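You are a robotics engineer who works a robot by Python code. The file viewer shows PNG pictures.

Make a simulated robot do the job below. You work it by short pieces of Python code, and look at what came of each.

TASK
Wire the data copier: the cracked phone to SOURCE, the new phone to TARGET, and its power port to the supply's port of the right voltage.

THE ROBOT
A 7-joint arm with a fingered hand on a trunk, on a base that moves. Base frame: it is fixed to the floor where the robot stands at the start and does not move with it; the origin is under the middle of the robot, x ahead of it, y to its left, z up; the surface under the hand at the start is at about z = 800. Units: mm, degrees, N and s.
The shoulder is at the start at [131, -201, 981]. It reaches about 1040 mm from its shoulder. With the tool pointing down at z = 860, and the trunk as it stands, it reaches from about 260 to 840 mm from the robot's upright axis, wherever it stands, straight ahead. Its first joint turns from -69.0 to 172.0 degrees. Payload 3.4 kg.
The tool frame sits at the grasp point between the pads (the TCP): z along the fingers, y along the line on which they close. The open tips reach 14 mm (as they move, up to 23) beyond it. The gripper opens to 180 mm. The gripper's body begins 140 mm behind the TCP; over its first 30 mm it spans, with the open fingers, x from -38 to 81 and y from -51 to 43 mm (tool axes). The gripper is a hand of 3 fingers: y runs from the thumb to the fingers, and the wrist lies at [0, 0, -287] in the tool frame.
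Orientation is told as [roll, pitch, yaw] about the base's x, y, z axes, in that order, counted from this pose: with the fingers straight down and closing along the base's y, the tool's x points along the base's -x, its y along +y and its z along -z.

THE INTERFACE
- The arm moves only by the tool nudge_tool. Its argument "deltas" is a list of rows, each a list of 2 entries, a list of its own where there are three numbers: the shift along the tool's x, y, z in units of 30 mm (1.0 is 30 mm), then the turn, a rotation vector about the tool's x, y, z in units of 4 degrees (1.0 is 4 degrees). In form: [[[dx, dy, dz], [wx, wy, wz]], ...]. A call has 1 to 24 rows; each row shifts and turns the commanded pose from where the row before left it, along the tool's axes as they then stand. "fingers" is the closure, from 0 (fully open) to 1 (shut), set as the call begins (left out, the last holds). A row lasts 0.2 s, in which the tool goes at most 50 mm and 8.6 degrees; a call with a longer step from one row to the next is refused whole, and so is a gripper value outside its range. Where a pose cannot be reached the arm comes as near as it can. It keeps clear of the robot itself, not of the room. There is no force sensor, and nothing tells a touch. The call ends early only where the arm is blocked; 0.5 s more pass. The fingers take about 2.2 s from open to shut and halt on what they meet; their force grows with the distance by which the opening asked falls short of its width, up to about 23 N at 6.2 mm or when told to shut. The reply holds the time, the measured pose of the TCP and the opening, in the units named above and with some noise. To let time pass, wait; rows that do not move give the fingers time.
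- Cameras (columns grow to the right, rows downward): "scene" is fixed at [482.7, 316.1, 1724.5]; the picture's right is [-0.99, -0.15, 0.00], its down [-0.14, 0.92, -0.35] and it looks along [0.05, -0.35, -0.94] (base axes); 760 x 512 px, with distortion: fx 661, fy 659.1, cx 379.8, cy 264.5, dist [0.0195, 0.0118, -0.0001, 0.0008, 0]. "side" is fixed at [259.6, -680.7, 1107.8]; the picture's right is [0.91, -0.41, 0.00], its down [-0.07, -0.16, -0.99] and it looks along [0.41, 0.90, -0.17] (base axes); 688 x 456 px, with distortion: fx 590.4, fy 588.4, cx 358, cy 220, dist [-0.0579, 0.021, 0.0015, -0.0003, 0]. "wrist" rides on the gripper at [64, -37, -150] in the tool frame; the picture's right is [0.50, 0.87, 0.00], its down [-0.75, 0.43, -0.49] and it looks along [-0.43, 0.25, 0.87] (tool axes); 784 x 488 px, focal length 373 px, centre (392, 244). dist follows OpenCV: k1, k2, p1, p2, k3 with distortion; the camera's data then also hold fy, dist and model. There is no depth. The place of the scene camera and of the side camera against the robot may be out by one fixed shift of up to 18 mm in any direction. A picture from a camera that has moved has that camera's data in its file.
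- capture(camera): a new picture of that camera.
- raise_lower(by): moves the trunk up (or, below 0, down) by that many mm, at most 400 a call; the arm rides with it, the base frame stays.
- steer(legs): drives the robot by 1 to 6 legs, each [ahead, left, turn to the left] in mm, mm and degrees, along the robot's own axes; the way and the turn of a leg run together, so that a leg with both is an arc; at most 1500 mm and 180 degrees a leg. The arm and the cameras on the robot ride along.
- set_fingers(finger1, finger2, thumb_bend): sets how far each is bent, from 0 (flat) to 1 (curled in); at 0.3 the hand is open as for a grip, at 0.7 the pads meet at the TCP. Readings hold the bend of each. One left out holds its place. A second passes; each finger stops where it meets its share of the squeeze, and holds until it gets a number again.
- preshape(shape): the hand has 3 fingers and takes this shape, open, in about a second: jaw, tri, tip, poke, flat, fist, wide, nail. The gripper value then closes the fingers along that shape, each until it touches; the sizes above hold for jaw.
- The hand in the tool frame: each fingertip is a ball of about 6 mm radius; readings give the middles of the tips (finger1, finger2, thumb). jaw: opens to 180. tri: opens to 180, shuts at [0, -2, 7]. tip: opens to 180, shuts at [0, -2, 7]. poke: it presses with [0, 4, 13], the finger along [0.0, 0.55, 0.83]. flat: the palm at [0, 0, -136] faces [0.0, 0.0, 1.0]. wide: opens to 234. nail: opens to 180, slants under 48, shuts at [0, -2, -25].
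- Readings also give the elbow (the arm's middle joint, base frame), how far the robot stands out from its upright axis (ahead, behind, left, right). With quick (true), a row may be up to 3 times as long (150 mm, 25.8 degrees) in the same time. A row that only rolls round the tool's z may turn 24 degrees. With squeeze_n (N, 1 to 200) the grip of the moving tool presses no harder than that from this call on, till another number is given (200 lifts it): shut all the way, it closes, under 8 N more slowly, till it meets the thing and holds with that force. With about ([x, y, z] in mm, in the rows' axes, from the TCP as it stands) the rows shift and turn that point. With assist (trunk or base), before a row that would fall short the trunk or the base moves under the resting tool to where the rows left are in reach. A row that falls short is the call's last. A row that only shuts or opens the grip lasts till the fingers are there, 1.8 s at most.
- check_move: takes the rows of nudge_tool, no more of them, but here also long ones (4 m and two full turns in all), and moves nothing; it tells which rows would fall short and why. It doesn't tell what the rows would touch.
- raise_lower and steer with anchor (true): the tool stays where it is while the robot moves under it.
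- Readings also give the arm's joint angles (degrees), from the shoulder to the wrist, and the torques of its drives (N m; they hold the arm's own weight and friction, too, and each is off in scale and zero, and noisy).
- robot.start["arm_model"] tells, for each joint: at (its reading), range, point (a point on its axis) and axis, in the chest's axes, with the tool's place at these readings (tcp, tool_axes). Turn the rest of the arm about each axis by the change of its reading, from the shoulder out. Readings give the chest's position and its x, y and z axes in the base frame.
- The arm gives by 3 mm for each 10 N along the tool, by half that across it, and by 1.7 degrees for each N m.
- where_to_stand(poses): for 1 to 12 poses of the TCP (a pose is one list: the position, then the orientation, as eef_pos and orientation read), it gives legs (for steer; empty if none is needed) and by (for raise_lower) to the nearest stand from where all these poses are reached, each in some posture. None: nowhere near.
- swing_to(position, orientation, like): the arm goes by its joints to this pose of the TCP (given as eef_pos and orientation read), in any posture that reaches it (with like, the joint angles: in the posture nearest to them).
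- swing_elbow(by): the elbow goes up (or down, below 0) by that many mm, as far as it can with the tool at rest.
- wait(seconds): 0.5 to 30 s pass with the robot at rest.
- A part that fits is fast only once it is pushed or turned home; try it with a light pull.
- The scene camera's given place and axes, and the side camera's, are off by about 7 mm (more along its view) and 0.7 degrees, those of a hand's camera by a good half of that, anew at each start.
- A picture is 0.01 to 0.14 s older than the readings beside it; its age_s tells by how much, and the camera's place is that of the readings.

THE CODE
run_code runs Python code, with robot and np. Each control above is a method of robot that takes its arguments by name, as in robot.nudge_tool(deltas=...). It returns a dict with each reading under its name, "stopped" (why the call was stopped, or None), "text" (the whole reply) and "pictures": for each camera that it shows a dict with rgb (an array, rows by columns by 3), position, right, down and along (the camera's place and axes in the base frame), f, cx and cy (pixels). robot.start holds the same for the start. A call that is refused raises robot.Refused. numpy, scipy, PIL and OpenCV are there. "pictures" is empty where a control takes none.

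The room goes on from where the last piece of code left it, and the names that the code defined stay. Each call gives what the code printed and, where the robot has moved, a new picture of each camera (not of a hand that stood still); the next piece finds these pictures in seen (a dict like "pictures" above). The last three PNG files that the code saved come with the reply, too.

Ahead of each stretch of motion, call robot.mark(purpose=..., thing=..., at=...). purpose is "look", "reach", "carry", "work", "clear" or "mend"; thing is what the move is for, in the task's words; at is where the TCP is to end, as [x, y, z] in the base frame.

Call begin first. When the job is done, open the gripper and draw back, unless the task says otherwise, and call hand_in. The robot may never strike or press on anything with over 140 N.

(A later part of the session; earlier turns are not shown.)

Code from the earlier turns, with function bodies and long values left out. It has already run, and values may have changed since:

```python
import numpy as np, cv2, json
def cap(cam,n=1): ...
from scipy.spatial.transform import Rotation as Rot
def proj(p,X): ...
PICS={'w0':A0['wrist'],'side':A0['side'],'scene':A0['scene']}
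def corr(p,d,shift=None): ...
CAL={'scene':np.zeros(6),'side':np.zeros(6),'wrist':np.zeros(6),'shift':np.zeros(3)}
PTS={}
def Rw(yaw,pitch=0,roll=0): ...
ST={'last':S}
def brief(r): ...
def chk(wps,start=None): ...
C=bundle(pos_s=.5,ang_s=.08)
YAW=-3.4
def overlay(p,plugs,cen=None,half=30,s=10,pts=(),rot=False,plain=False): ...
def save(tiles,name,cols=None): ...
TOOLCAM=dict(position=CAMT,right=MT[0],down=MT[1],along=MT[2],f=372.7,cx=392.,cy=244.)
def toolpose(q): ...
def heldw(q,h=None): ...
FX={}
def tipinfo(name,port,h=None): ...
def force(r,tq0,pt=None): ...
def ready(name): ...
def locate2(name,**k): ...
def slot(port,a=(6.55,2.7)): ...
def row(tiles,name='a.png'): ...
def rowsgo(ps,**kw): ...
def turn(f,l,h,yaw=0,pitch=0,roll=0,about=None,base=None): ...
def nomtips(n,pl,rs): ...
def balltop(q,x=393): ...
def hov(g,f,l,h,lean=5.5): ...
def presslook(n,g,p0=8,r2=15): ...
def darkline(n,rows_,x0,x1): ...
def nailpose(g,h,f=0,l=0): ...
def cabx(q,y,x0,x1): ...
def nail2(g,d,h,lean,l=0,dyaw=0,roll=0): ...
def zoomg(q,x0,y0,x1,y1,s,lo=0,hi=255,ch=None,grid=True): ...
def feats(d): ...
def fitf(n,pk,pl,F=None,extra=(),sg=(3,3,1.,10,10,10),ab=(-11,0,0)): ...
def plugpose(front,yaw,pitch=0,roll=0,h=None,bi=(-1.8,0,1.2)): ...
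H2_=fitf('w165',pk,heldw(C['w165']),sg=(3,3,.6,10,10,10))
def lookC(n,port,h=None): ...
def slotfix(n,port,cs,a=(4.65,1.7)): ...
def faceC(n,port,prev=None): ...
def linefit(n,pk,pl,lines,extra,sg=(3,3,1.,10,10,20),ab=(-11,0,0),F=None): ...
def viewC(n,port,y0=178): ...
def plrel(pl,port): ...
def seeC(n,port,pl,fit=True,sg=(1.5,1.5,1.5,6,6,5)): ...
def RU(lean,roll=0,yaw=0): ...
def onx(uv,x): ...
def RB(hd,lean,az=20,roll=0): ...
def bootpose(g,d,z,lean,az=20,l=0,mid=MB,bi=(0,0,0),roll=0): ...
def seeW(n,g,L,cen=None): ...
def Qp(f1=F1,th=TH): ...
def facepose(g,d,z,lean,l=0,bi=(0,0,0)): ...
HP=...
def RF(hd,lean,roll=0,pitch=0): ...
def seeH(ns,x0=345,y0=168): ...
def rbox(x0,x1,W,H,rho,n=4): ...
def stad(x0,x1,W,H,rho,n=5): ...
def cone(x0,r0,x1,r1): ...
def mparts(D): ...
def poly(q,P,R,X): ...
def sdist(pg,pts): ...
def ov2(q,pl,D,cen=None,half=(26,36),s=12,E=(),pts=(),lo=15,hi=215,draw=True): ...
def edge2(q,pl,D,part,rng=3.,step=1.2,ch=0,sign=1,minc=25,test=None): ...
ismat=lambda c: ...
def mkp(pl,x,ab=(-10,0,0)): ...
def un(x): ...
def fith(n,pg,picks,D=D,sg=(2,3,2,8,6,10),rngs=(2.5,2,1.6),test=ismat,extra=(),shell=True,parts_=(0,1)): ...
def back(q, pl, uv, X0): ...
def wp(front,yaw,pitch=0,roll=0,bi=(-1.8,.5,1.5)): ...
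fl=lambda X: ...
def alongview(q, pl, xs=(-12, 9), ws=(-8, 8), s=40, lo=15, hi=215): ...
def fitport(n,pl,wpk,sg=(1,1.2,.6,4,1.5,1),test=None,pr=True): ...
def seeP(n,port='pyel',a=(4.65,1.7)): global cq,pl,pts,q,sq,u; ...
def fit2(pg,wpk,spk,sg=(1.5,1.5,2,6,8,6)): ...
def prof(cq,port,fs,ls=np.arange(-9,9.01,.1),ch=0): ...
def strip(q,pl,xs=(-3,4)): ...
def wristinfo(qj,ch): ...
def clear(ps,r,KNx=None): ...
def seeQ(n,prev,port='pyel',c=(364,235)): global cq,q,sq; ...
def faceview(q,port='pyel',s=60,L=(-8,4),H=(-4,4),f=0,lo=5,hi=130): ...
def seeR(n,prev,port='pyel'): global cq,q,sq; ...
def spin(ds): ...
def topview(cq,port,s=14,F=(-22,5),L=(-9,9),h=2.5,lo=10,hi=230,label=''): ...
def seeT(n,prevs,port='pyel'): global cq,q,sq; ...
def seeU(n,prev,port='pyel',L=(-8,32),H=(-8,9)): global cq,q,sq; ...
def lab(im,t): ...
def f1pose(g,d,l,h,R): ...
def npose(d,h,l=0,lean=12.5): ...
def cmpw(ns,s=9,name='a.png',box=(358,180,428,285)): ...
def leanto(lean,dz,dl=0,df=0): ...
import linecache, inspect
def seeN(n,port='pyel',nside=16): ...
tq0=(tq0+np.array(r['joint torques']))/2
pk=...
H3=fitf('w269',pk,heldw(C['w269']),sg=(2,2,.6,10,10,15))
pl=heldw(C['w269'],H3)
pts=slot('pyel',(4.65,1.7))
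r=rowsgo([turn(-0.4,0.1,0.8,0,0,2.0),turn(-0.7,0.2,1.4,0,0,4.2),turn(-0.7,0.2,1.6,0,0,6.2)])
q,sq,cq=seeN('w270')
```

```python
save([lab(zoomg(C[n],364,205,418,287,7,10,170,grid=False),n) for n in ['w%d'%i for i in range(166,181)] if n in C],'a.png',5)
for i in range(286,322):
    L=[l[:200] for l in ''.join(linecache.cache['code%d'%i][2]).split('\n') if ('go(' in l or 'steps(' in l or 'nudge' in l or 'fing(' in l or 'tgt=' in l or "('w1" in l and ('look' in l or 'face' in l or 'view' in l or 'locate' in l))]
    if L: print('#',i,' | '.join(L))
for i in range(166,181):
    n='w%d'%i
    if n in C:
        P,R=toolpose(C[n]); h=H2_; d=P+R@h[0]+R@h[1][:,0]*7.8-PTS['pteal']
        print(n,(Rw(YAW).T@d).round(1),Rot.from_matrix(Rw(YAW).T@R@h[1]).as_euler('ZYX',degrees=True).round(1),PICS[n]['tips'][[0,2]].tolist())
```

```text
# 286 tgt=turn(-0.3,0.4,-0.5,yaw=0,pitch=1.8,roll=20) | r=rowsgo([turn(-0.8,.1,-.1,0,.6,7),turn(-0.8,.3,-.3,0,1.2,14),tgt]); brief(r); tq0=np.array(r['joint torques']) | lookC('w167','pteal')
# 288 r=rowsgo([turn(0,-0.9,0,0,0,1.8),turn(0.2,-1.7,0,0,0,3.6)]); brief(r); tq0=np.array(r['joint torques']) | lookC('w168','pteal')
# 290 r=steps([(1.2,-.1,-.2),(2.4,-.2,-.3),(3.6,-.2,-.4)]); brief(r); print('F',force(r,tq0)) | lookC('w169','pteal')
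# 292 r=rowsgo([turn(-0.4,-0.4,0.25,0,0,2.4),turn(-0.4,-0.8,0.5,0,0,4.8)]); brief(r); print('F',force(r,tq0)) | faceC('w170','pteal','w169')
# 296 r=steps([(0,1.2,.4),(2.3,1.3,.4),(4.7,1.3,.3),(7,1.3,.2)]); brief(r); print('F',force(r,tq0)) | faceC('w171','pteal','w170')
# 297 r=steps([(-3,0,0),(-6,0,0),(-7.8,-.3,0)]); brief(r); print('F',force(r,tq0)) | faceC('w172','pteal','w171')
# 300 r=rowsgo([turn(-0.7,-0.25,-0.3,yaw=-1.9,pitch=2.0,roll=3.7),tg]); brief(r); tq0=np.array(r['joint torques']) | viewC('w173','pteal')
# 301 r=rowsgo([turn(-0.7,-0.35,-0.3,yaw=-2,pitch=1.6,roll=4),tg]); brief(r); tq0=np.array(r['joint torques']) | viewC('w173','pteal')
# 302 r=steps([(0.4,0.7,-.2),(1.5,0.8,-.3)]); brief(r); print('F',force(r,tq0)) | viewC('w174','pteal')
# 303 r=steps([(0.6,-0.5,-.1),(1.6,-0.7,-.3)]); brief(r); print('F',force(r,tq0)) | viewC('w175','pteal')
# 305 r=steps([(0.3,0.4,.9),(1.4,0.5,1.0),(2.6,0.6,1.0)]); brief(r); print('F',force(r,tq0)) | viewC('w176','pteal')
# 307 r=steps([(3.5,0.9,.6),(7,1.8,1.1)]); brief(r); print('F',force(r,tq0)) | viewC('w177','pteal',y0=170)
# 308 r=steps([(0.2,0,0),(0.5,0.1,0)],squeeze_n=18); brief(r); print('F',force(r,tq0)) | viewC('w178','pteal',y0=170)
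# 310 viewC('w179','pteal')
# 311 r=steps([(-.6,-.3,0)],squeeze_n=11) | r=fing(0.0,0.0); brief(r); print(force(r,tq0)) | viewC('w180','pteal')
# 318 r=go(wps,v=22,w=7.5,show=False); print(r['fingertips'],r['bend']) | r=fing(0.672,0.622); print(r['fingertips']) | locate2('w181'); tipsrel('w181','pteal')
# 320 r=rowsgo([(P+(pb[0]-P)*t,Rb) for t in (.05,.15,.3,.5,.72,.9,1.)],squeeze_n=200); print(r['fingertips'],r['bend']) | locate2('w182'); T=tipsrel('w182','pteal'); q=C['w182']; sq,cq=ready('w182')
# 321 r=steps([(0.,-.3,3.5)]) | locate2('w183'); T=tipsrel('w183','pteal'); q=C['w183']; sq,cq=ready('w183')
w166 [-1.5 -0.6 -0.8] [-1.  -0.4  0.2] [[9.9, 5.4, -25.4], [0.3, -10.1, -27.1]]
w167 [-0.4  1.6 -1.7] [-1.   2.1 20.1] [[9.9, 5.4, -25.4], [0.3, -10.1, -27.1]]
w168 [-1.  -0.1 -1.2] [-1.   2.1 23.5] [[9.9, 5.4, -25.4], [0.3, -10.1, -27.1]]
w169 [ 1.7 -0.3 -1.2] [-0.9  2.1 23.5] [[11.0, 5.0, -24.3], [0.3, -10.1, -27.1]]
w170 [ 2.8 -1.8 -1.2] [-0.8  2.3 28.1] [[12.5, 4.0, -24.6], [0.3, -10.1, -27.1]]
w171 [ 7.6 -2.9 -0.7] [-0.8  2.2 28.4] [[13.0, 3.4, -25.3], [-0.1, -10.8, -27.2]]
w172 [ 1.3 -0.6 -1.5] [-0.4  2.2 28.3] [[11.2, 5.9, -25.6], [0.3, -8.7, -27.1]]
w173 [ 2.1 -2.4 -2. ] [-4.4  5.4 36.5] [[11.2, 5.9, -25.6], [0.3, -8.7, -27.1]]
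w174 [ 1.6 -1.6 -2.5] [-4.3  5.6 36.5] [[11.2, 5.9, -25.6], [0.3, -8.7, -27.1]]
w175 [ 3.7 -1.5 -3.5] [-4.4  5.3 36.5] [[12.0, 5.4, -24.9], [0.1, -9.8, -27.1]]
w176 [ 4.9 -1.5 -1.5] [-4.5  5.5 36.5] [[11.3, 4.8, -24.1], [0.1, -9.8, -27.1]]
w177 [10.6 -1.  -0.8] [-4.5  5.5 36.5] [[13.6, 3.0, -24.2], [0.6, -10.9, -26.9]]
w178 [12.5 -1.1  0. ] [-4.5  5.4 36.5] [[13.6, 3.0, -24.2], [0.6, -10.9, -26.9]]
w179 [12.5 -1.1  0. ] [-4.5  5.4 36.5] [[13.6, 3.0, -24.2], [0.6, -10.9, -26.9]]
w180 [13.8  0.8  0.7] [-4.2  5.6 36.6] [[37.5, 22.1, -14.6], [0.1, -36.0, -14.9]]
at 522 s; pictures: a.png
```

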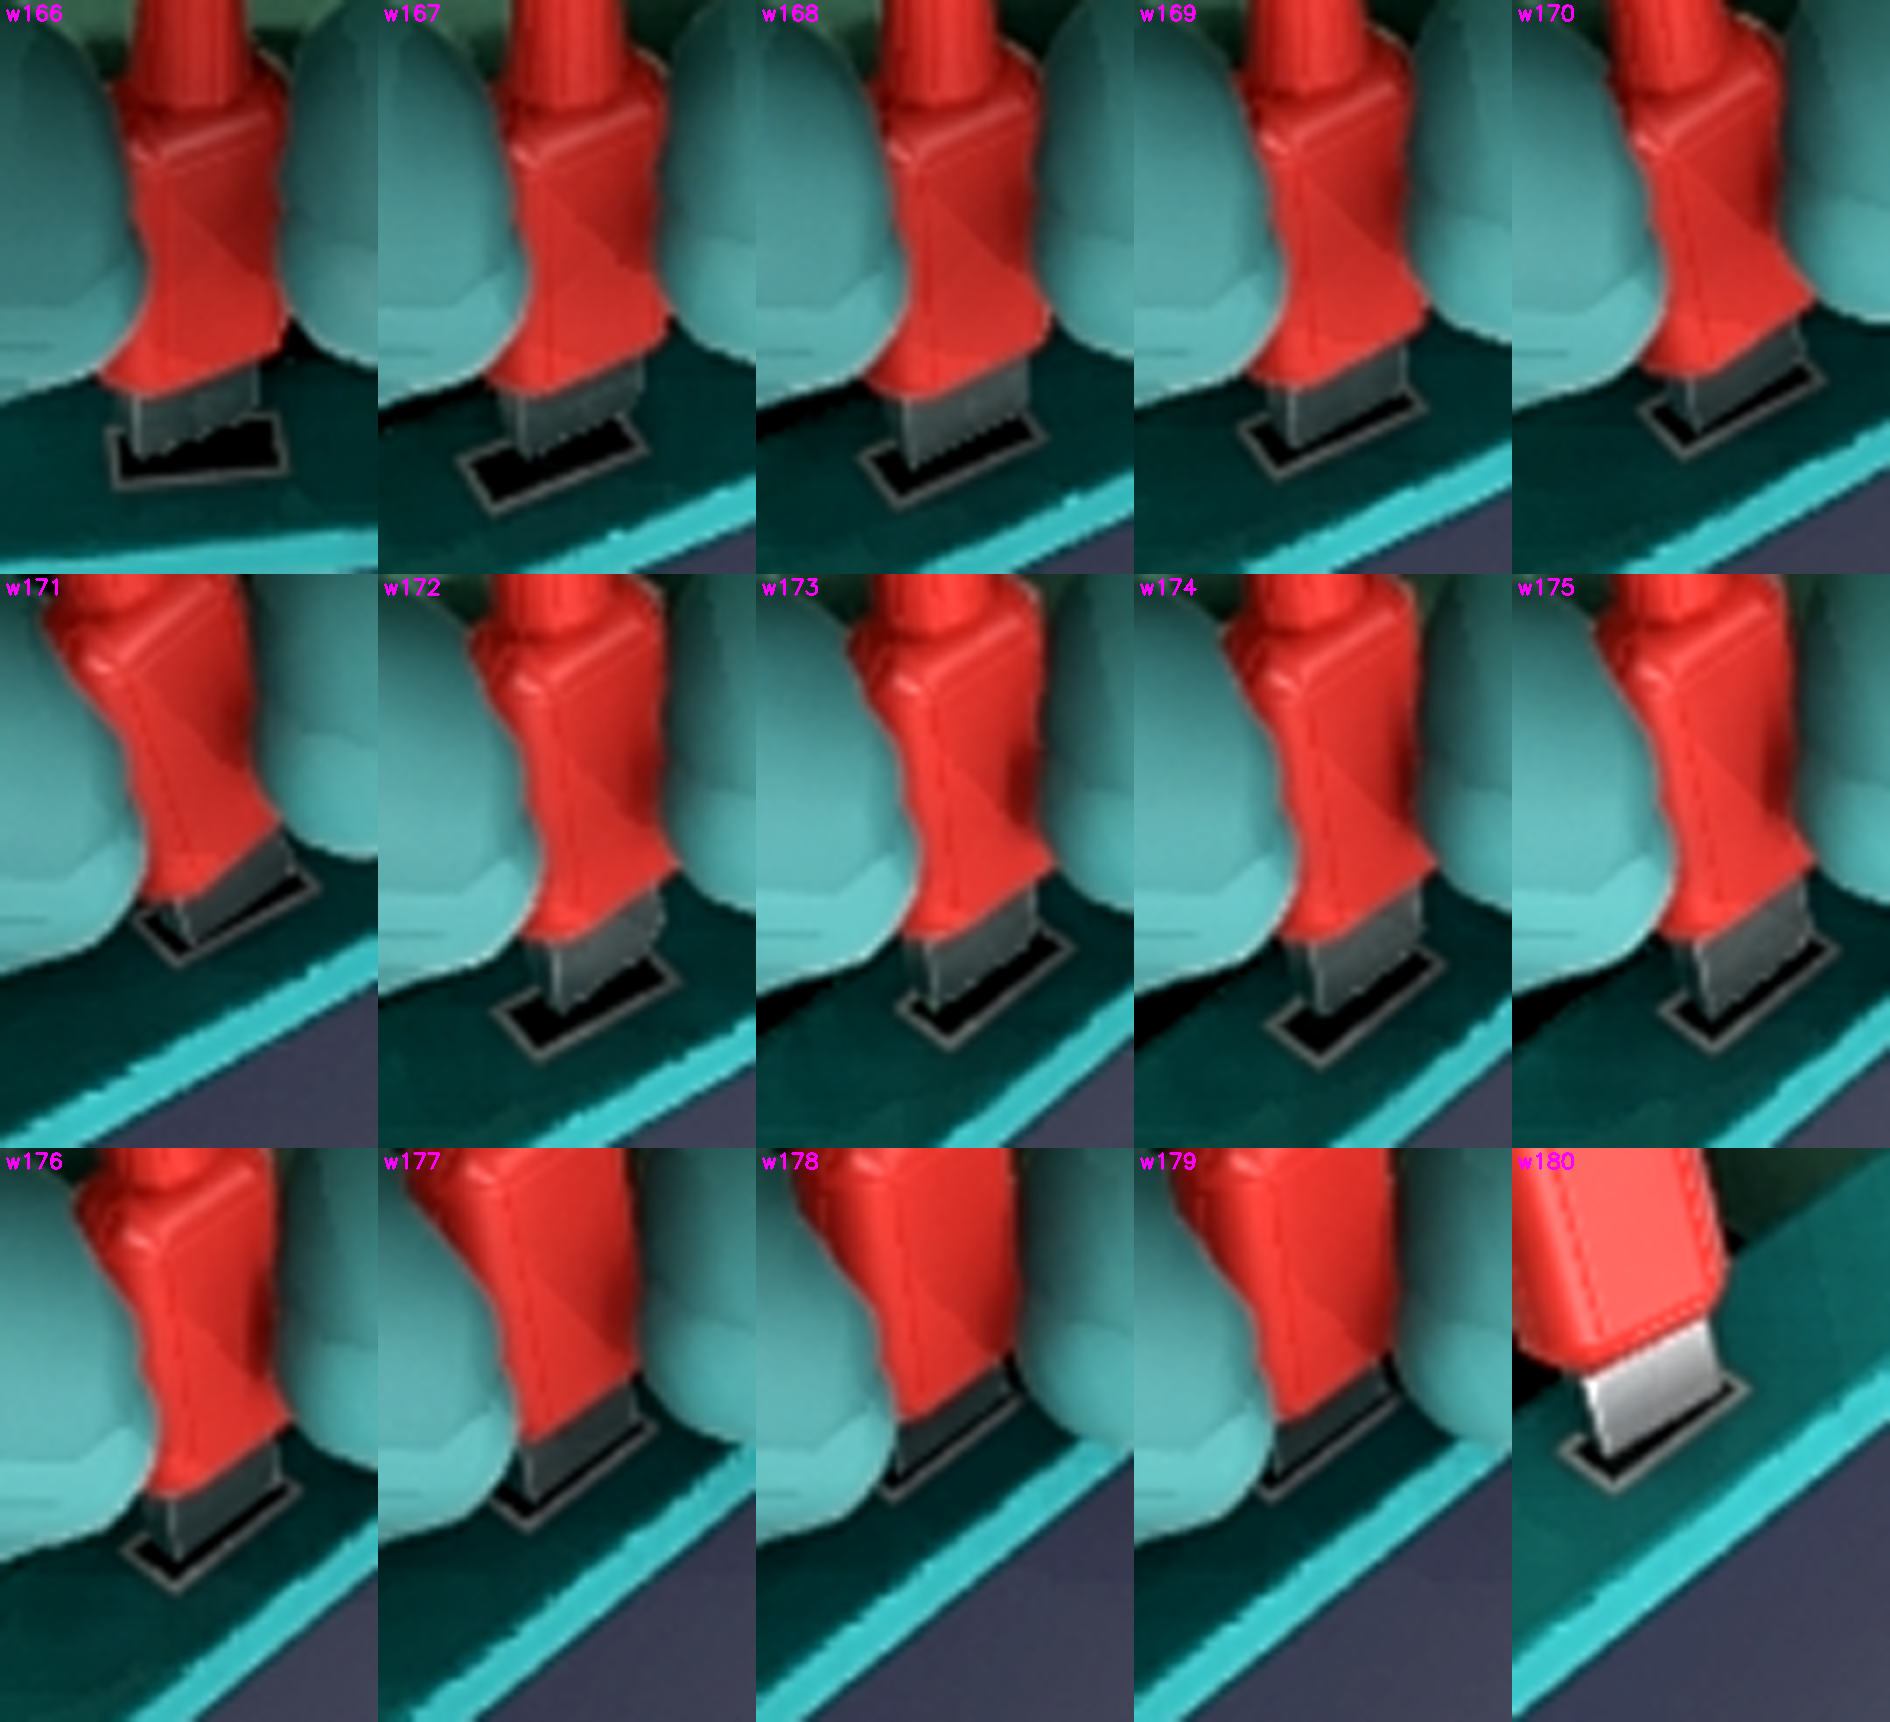

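```python
slotfix('w270','pyel',[(375.2,265.3),(396.6,260.4),(377.9,271.6),(399.2,266.4)])
pk={'rR':(385.6,231.3),'rL':(401.5,225.8),'fR':(383.6,261.5),'fL':(399.6,255.4),'sR':(380.0,269.4),'sL':(395.3,263.2),'ro':(392.0,223.0)}
H4=fitf('w270',pk,heldw(C['w270']),sg=(2,2,1.,10,10,15)); tipinfo('w270','pyel',H4)
pl=heldw(C['w270'],H4); pts=slot('pyel',(4.65,1.7))
row([overlay(q,[pl],cen=(390,237),half=(22,47),s=12,pts=pts),overlay(sq,[pl],cen=(359,255),half=(11,9),s=30,pts=pts),overlay(cq,[pl],half=(18,14),s=18,pts=pts)])
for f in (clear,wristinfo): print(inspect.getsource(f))
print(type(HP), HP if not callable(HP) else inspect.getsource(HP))
```

```text
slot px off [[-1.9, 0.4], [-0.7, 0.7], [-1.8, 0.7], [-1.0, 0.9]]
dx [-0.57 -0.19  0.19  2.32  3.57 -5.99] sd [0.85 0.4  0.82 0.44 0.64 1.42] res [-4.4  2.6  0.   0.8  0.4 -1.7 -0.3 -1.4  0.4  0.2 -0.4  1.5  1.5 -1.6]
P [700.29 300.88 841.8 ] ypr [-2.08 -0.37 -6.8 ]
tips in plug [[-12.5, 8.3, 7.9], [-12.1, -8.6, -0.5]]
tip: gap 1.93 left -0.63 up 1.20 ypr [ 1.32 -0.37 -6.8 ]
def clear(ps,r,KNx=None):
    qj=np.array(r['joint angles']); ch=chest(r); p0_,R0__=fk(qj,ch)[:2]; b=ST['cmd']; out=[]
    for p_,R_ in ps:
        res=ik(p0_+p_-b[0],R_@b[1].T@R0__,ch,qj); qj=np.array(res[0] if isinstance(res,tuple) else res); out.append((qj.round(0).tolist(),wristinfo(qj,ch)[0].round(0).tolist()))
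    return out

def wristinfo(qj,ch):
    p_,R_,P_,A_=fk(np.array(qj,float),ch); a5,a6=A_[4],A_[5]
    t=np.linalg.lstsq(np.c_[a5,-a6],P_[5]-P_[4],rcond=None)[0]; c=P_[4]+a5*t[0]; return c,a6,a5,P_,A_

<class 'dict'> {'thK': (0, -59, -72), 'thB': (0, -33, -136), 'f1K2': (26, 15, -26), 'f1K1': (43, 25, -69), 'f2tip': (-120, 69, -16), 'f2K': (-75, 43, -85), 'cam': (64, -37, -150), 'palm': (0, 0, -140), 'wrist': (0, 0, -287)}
at 522 s; pictures: a.png
```

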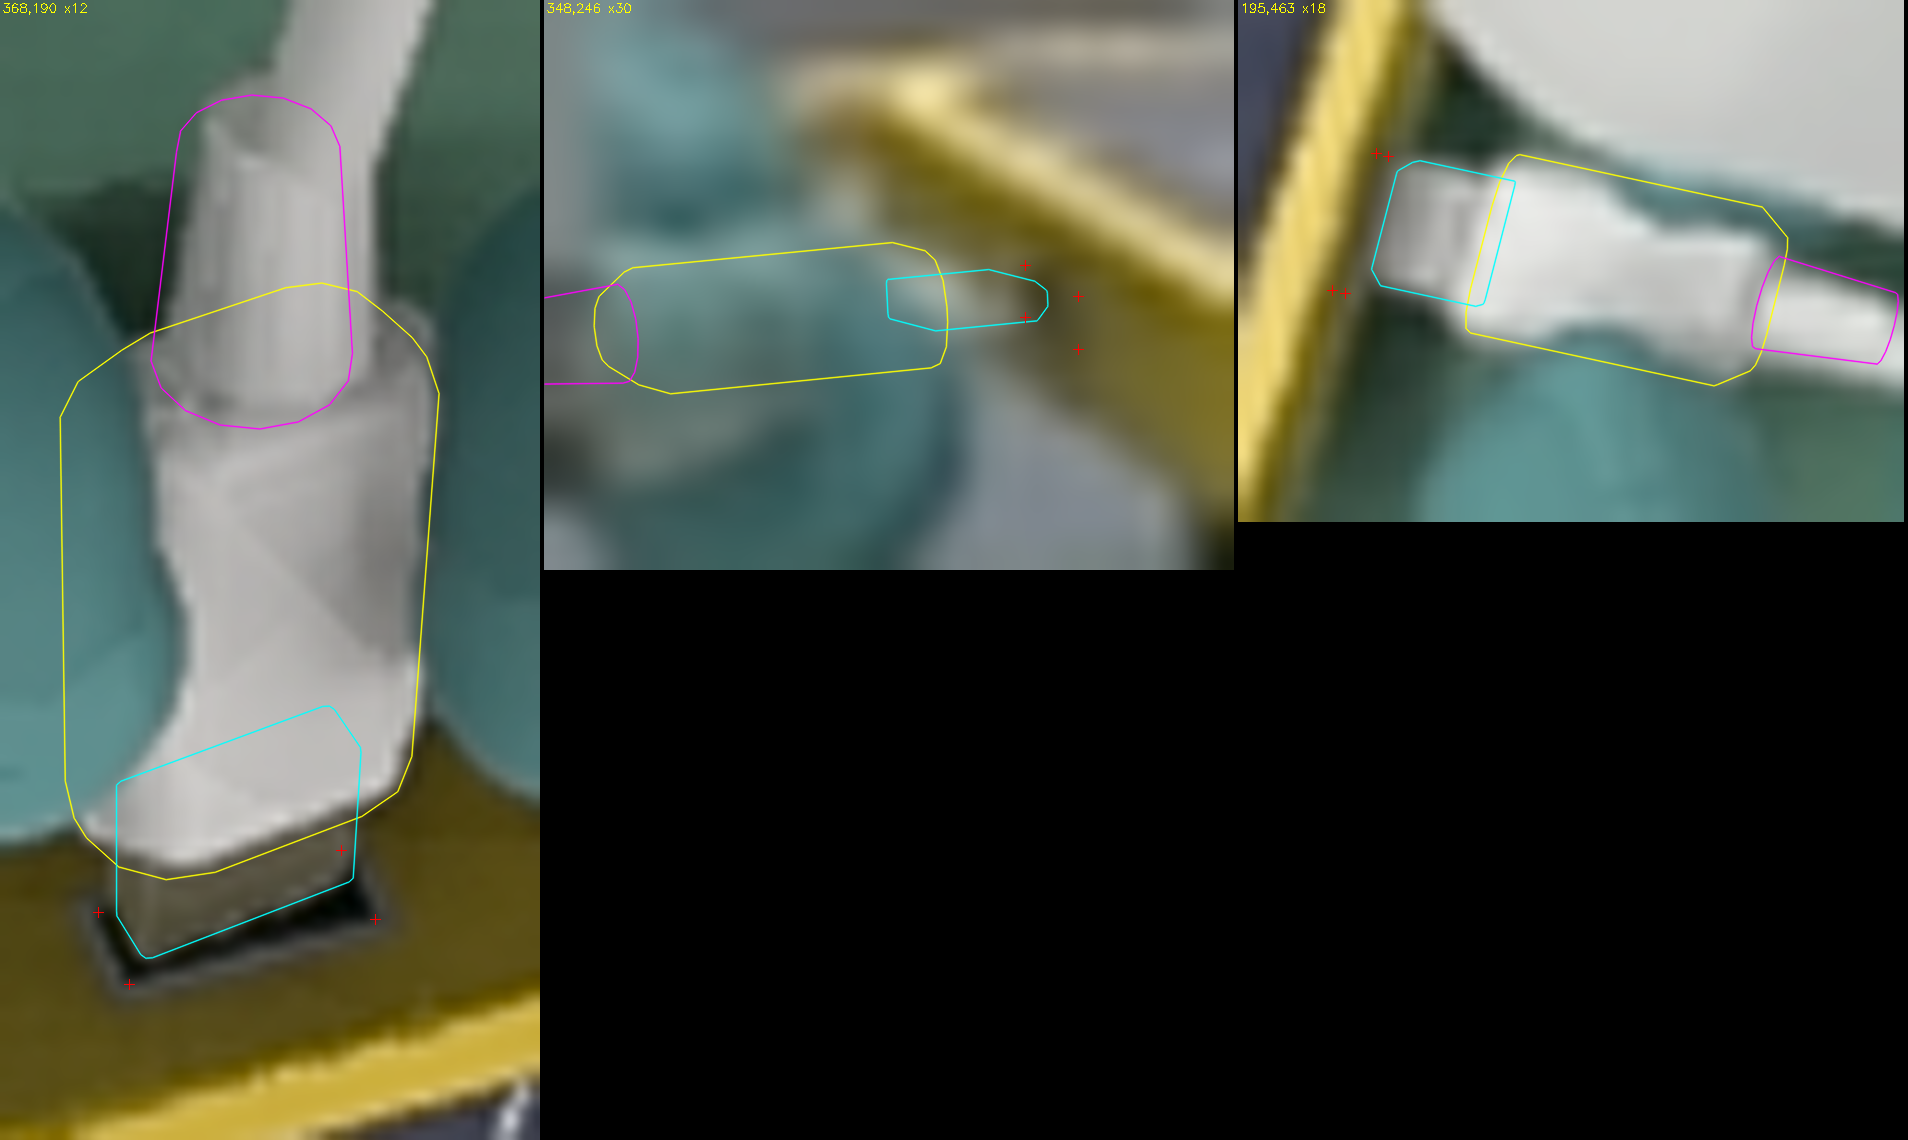

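```python
tc=corr(TOOLCAM,CAL['wrist'])
def toolray(u,v):
    d=tc['along']+tc['right']*(u-392)/373+tc['down']*(v-244)/373; return d
for uv in ((35,200),(280,240),(340,228)):
    d=toolray(*uv); t=(8-tc['position'][0])/d[0]; print(uv,(tc['position']+d*t).round(0))
# use side view fit for depth: tip actual at gap 0.2
P,R=toolpose(C['w270']); ray=heldw(C['w270'],H4)[0]-C['w270']['position']; ray/=np.linalg.norm(ray)
H4b=(H4[0]+R.T@ray*2.0,H4[1],H4[2]); tipinfo('w270','pyel',H4b); HELD=H4b
HN=dict(HP,thK=(0,-70,-72),thD=(0,-35,-40),f2tip=(-107.6,62.5,-7.4),f1tip=(9.6,5.4,-26.1),thtip=(0.2,-11,-26.5))
for ro in (0,12,24):
    p,Rq=turn(0,0,0,0,0,ro); p=p+[-1,0,1.6]
    print(ro,{k:(p+Rq@np.array(v)).round(0).tolist() for k,v in HN.items()})
ps=[turn(0,0,0,0,0,ro) for ro in (6,12,18,24)]+[turn(12,0,0,0,0,24)]
print(chk(ps,start=ST['cmd'])['text'][:60]); print(clear(ps,ST['last']))
```

```text
(35, 200) [  8. -80. -86.]
(280, 240) [  8. -38. -64.]
(340, 228) [  8. -24. -43.]
tip: gap 0.41 left -0.12 up 0.01 ypr [ 1.32 -0.37 -6.8 ]
0 {'thK': [645.0, 232.0, 855.0], 'thB': [641.0, 239.0, 929.0], 'f1K2': [679.0, 326.0, 851.0], 'f1K1': [656.0, 329.0, 892.0], 'f2tip': [817.0, 293.0, 870.0], 'f2K': [755.0, 271.0, 926.0], 'cam': [582.0, 268.0, 933.0], 'palm': [655.0, 263.0, 947.0], 'wrist': [605.0, 215.0, 1077.0], 'thD': [673.0, 269.0, 843.0], 'f1tip': [688.0, 310.0, 849.0], 'thtip': [688.0, 292.0, 842.0]}
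12 {'thK': [645.0, 231.0, 840.0], 'thB': [640.0, 222.0, 913.0], 'f1K2': [679.0, 324.0, 856.0], 'f1K1': [655.0, 318.0, 896.0], 'f2tip': [817.0, 286.0, 869.0], 'f2K': [754.0, 254.0, 919.0], 'cam': [581.0, 250.0, 922.0], 'palm': [654.0, 242.0, 937.0], 'wrist': [603.0, 167.0, 1053.0], 'thD': [673.0, 269.0, 836.0], 'f1tip': [688.0, 308.0, 850.0], 'thtip': [688.0, 292.0, 840.0]}
24 {'thK': [645.0, 232.0, 825.0], 'thB': [639.0, 209.0, 895.0], 'f1K2': [679.0, 320.0, 860.0], 'f1K1': [654.0, 306.0, 898.0], 'f2tip': [816.0, 281.0, 867.0], 'f2K': [753.0, 238.0, 908.0], 'cam': [580.0, 234.0, 909.0], 'palm': [653.0, 223.0, 922.0], 'wrist': [600.0, 126.0, 1019.0], 'thD': [673.0, 271.0, 829.0], 'f1tip': [688.0, 306.0, 851.0], 'thtip': [688.0, 292.0, 838.0]}
every row is in reach
fingertips at the last pose, as now bent (base frame): [[702.0, 306.0, 851.0], [829.0, 280.0, 868.0], [701.0, 291.0, 839.0]]
every row is in reach
fingertips at the last pose, as now be
[([137.0, 18.0, -121.0, 54.0, -45.0, 54.0, 148.0], [629.0, 138.0, 1055.0]), ([135.0, 22.0, -118.0, 56.0, -43.0, 51.0, 146.0], [627.0, 116.0, 1035.0]), ([132.0, 25.0, -115.0, 59.0, -41.0, 47.0, 144.0], [623.0, 97.0, 1013.0]), ([129.0, 28.0, -111.0, 61.0, -38.0, 44.0, 141.0], [620.0, 81.0, 988.0]), ([128.0, 26.0, -111.0, 57.0, -37.0, 46.0, 139.0], [630.0, 80.0, 987.0])]
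at 522 s; pictures: scene, wrist, side
```

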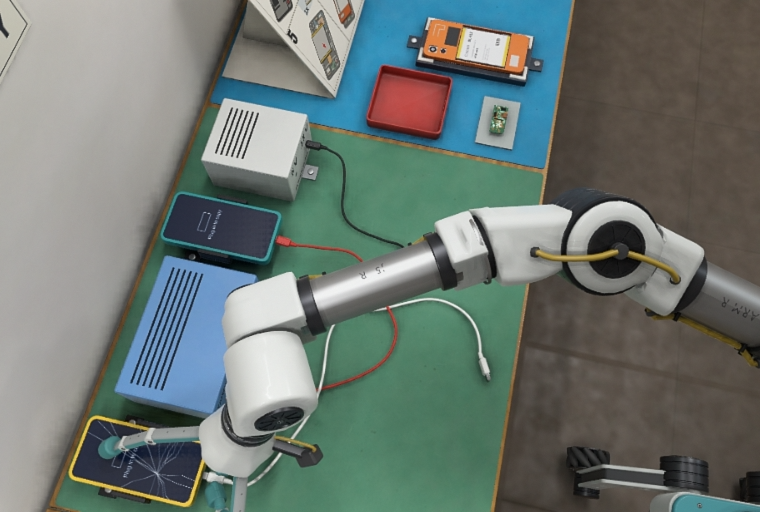

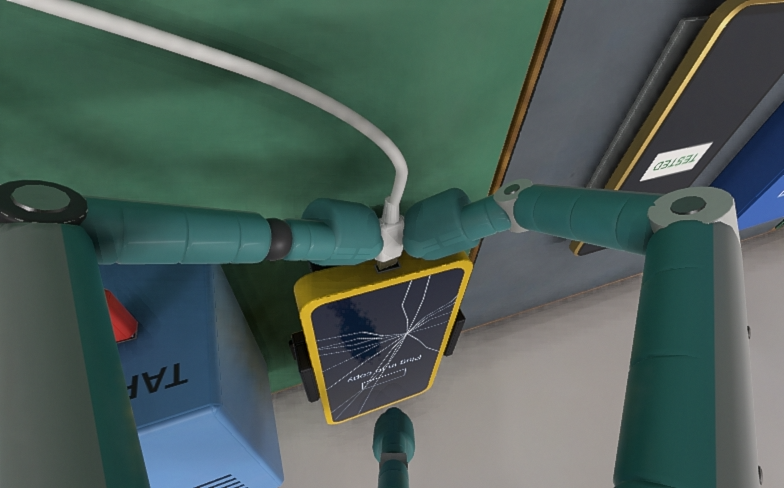

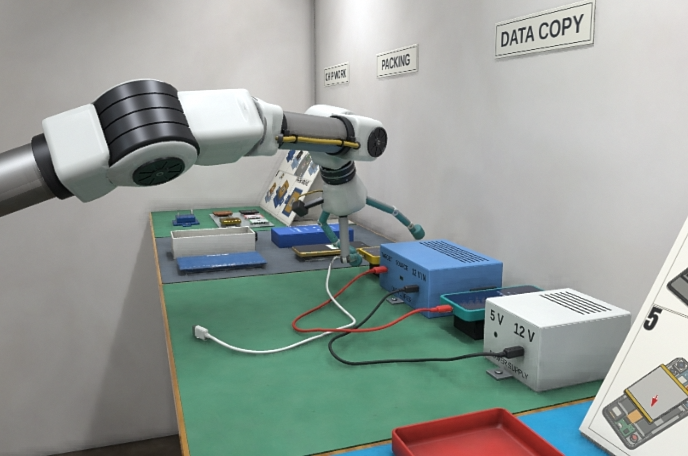

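```python
r=rowsgo([turn(0.1*k,0,-0.05*k,0,0.25*k,a) for k,a in zip((1,2,3,4,4),(2,5,8.5,11.5,13))]); brief(r); print('F',force(r,tq0))
def seeN(n,port='pyel',nside=12):
    locate2(n); q=C[n]; FX[n,'side']=cap('side',nside); sq,cq=ready(n); tipinfo(n,port); pl=heldw(q); pts=slot(port,(4.65,1.7))
    w=proj(q,PTS[port])[0].astype(int)
    row([zoomg(q,368,200,412,286,12,15,240),zoomg(q,w[0]-18,w[1]-21,w[0]+15,w[1]+12,26,5,130),topview(cq,port,s=22,F=(-40,5),L=(-11,11))])
    u=proj(sq,PTS[port])[0].astype(int)
    row([zoomg(sq,u[0]-26,u[1]-9,u[0]+6,u[1]+11,28,40,190),faceview(q,port,s=50,L=(-9,7),H=(-5,4))],'b.png')
    print(proj(q,pts).round(1).tolist())
    return q,sq,cq
q,sq,cq=seeN('w271')
```

```text
{'stopped': None, 'clock': 523.6, 'eef_pos': [704.7, 313.6, 827.3], 'orientation': [38.0, 2.2, -35.3], 'bend': [0.73, 0.1, 0.48], 'fingertips': [[8.4, 6.1, -24.0], [-107.6, 62.5, -7.4], [0.2, -11.0, -26.5]], 'joint angles': [134.3, 21.4, -117.2, 54.9, -41.9, 52.1, 145.2], 'joint torques': [28.3, -0.15, 8.52, -5.47, 0.95, -0.67, -0.1], 'elbow': [299.4, -31.7, 1053.7]}
F [0.89 2.8  0.18]
Traceback (most recent call last):
  File "code24", line 3, in locate
    wpic(name,n); C[name]=fix(PICS[name],'wrist'); trackall(name,names,**k); return refine(name)
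                                                   ~~~~~~~~^^^^^^^^^^^^^^^^
  File "code23", line 94, in trackall
    t=track(n,new,**k)
  File "code55", line 10, in track
    a=patch(C[ref],onplane(C[ref],OBS[name][ref],X,np.cross(e1,e2)),e1,e2,h+sr,b.shape[0])
                   ~~~~~~~^^^^^^^^^^^^^^^^^^^^^^^^^^^^^^^^^^^^^^^^^
  File "code4", line 21, in onplane
    d=ray(p,uv); return p['position']+d*np.dot(np.array(P)-p['position'],n)/np.dot(d,n)
TypeError: 'numpy.ndarray' object is not callable
at 524 s; pictures: scene, wrist, side
```

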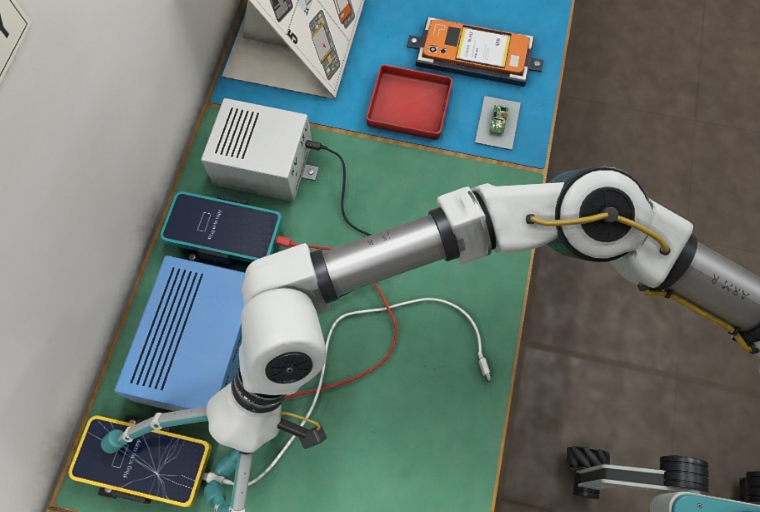

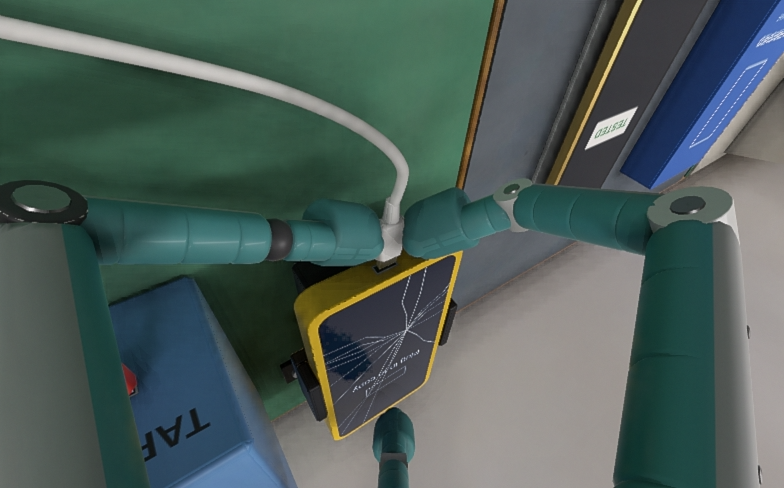

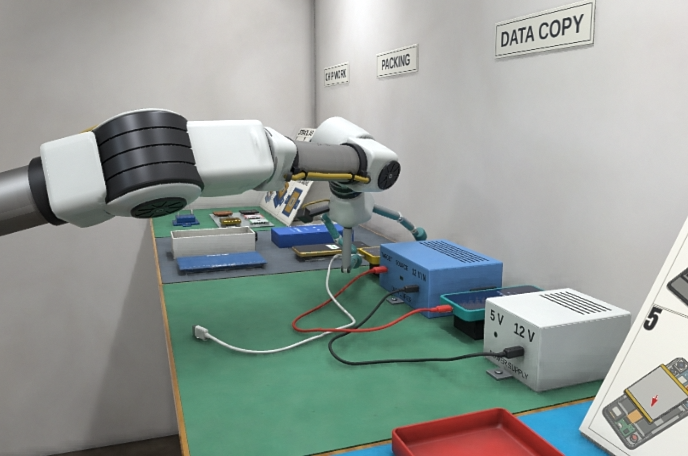

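```python
import ast
def restore(name):
    best=None
    for k in sorted([int(k[4:]) for k in linecache.cache if k.startswith('code') and k[4:].isdigit()]):
        src=''.join(linecache.cache['code%d'%k][2])
        try: tr=ast.parse(src)
        except Exception: continue
        for nd in tr.body:
            if isinstance(nd,ast.FunctionDef) and nd.name==name: best=(k,ast.get_source_segment(src,nd))
    print(best); exec(best[1],globals())
restore('ray')
q,sq,cq=seeN('w271')
```

```text
(4, "def ray(p,uv):\n    n=cv2.undistortPoints(np.array(uv,float).reshape(-1,1,2),Kof(p),np.array(p.get('dist',np.zeros(5)),float))[:,0,:]\n    d=np.c_[n,np.ones(len(n))]@camR(p); d/=np.linalg.norm(d,axis=1)[:,None]\n    return d[0] if len(d)==1 else d")
w271 []
w271 tool [703.46 313.34 827.39] minus cmd [-0.31  1.08  2.81] [ 0.15  0.33 -0.09]
tip: gap -0.96 left 0.14 up 0.97 ypr [1.24 0.52 6.07]
[[374.3, 264.3], [378.5, 269.6], [392.5, 255.8], [396.9, 260.9]]
at 524 s; pictures: a.png, b.png
```

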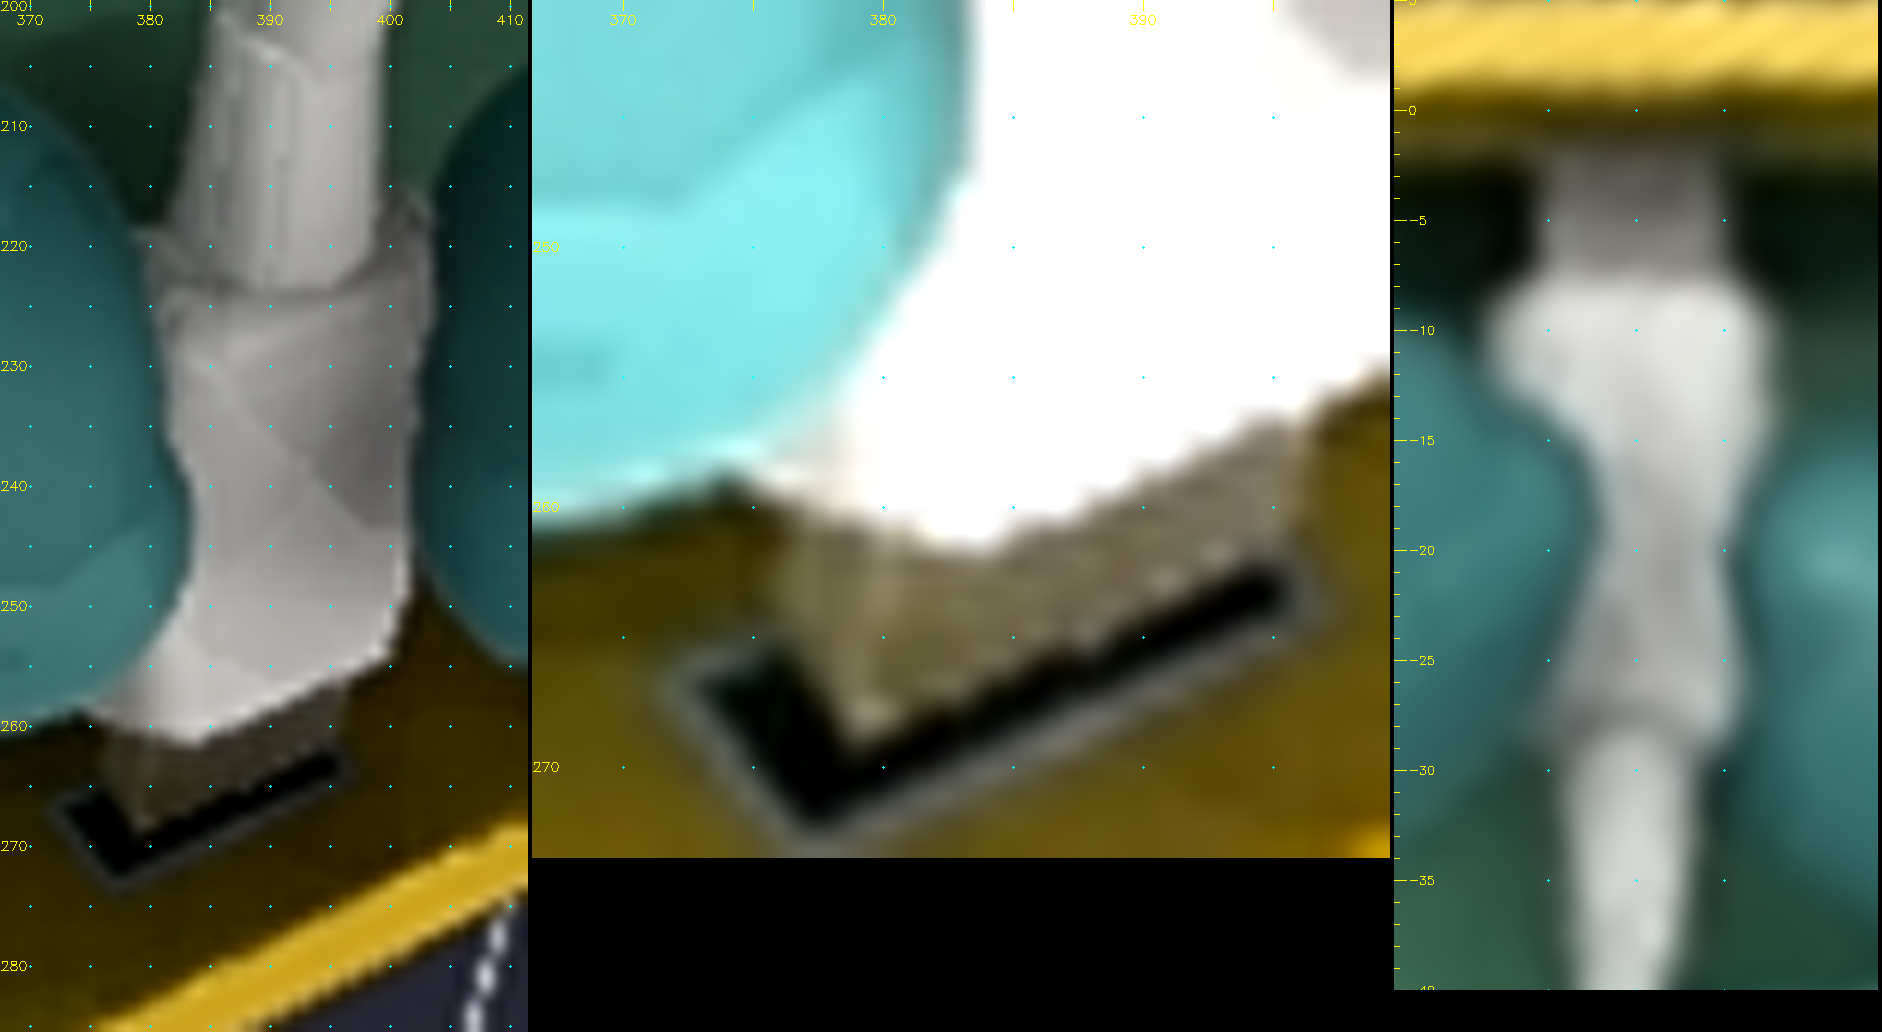

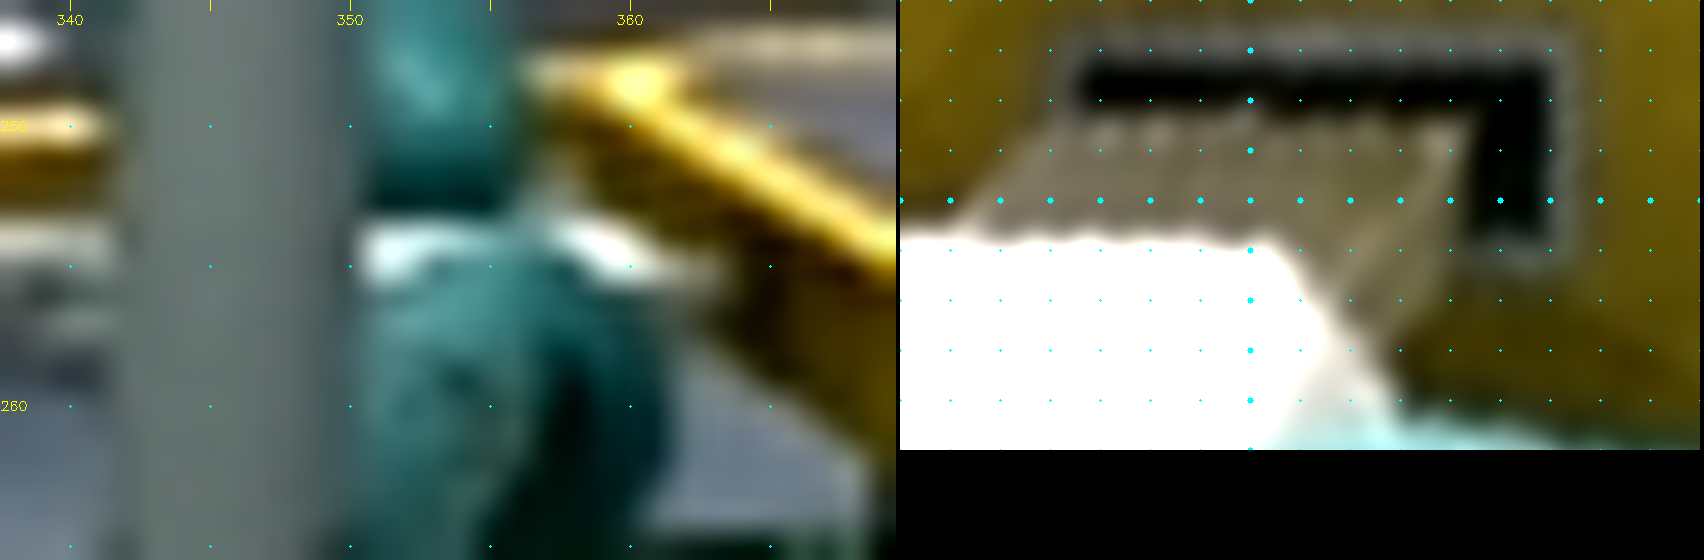

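```python
tq0=np.array(r['joint torques'])
r=rowsgo([turn(-0.2,-0.6,0,0,0,2),turn(-0.2,-1.1,0,0,0,4)]); brief(r); print('F',force(r,tq0))
q,sq,cq=seeN('w272')
```

```text
{'stopped': None, 'clock': 524.3, 'eef_pos': [703.1, 312.7, 827.0], 'orientation': [41.4, 4.2, -35.1], 'bend': [0.73, 0.1, 0.48], 'fingertips': [[10.2, 5.5, -24.0], [-107.6, 62.5, -7.4], [0.2, -11.0, -26.5]], 'joint angles': [132.6, 23.9, -115.1, 57.1, -40.8, 49.6, 144.0], 'joint torques': [28.15, -1.06, 8.9, -3.98, 0.9, -0.36, -0.04], 'elbow': [299.6, -44.4, 1045.8]}
F [-0.91  1.09 -1.13]
w272 []
w272 tool [702.35 312.69 827.33] minus cmd [-1.21  0.55  1.91] [ 0.18  0.27 -0.05]
tip: gap 0.12 left -1.54 up 0.06 ypr [ 1.29  0.37 10.09]
[[378.8, 266.2], [383.5, 271.3], [395.9, 256.7], [400.7, 261.5]]
at 524 s; pictures: scene, wrist, side, a.png, b.png
```

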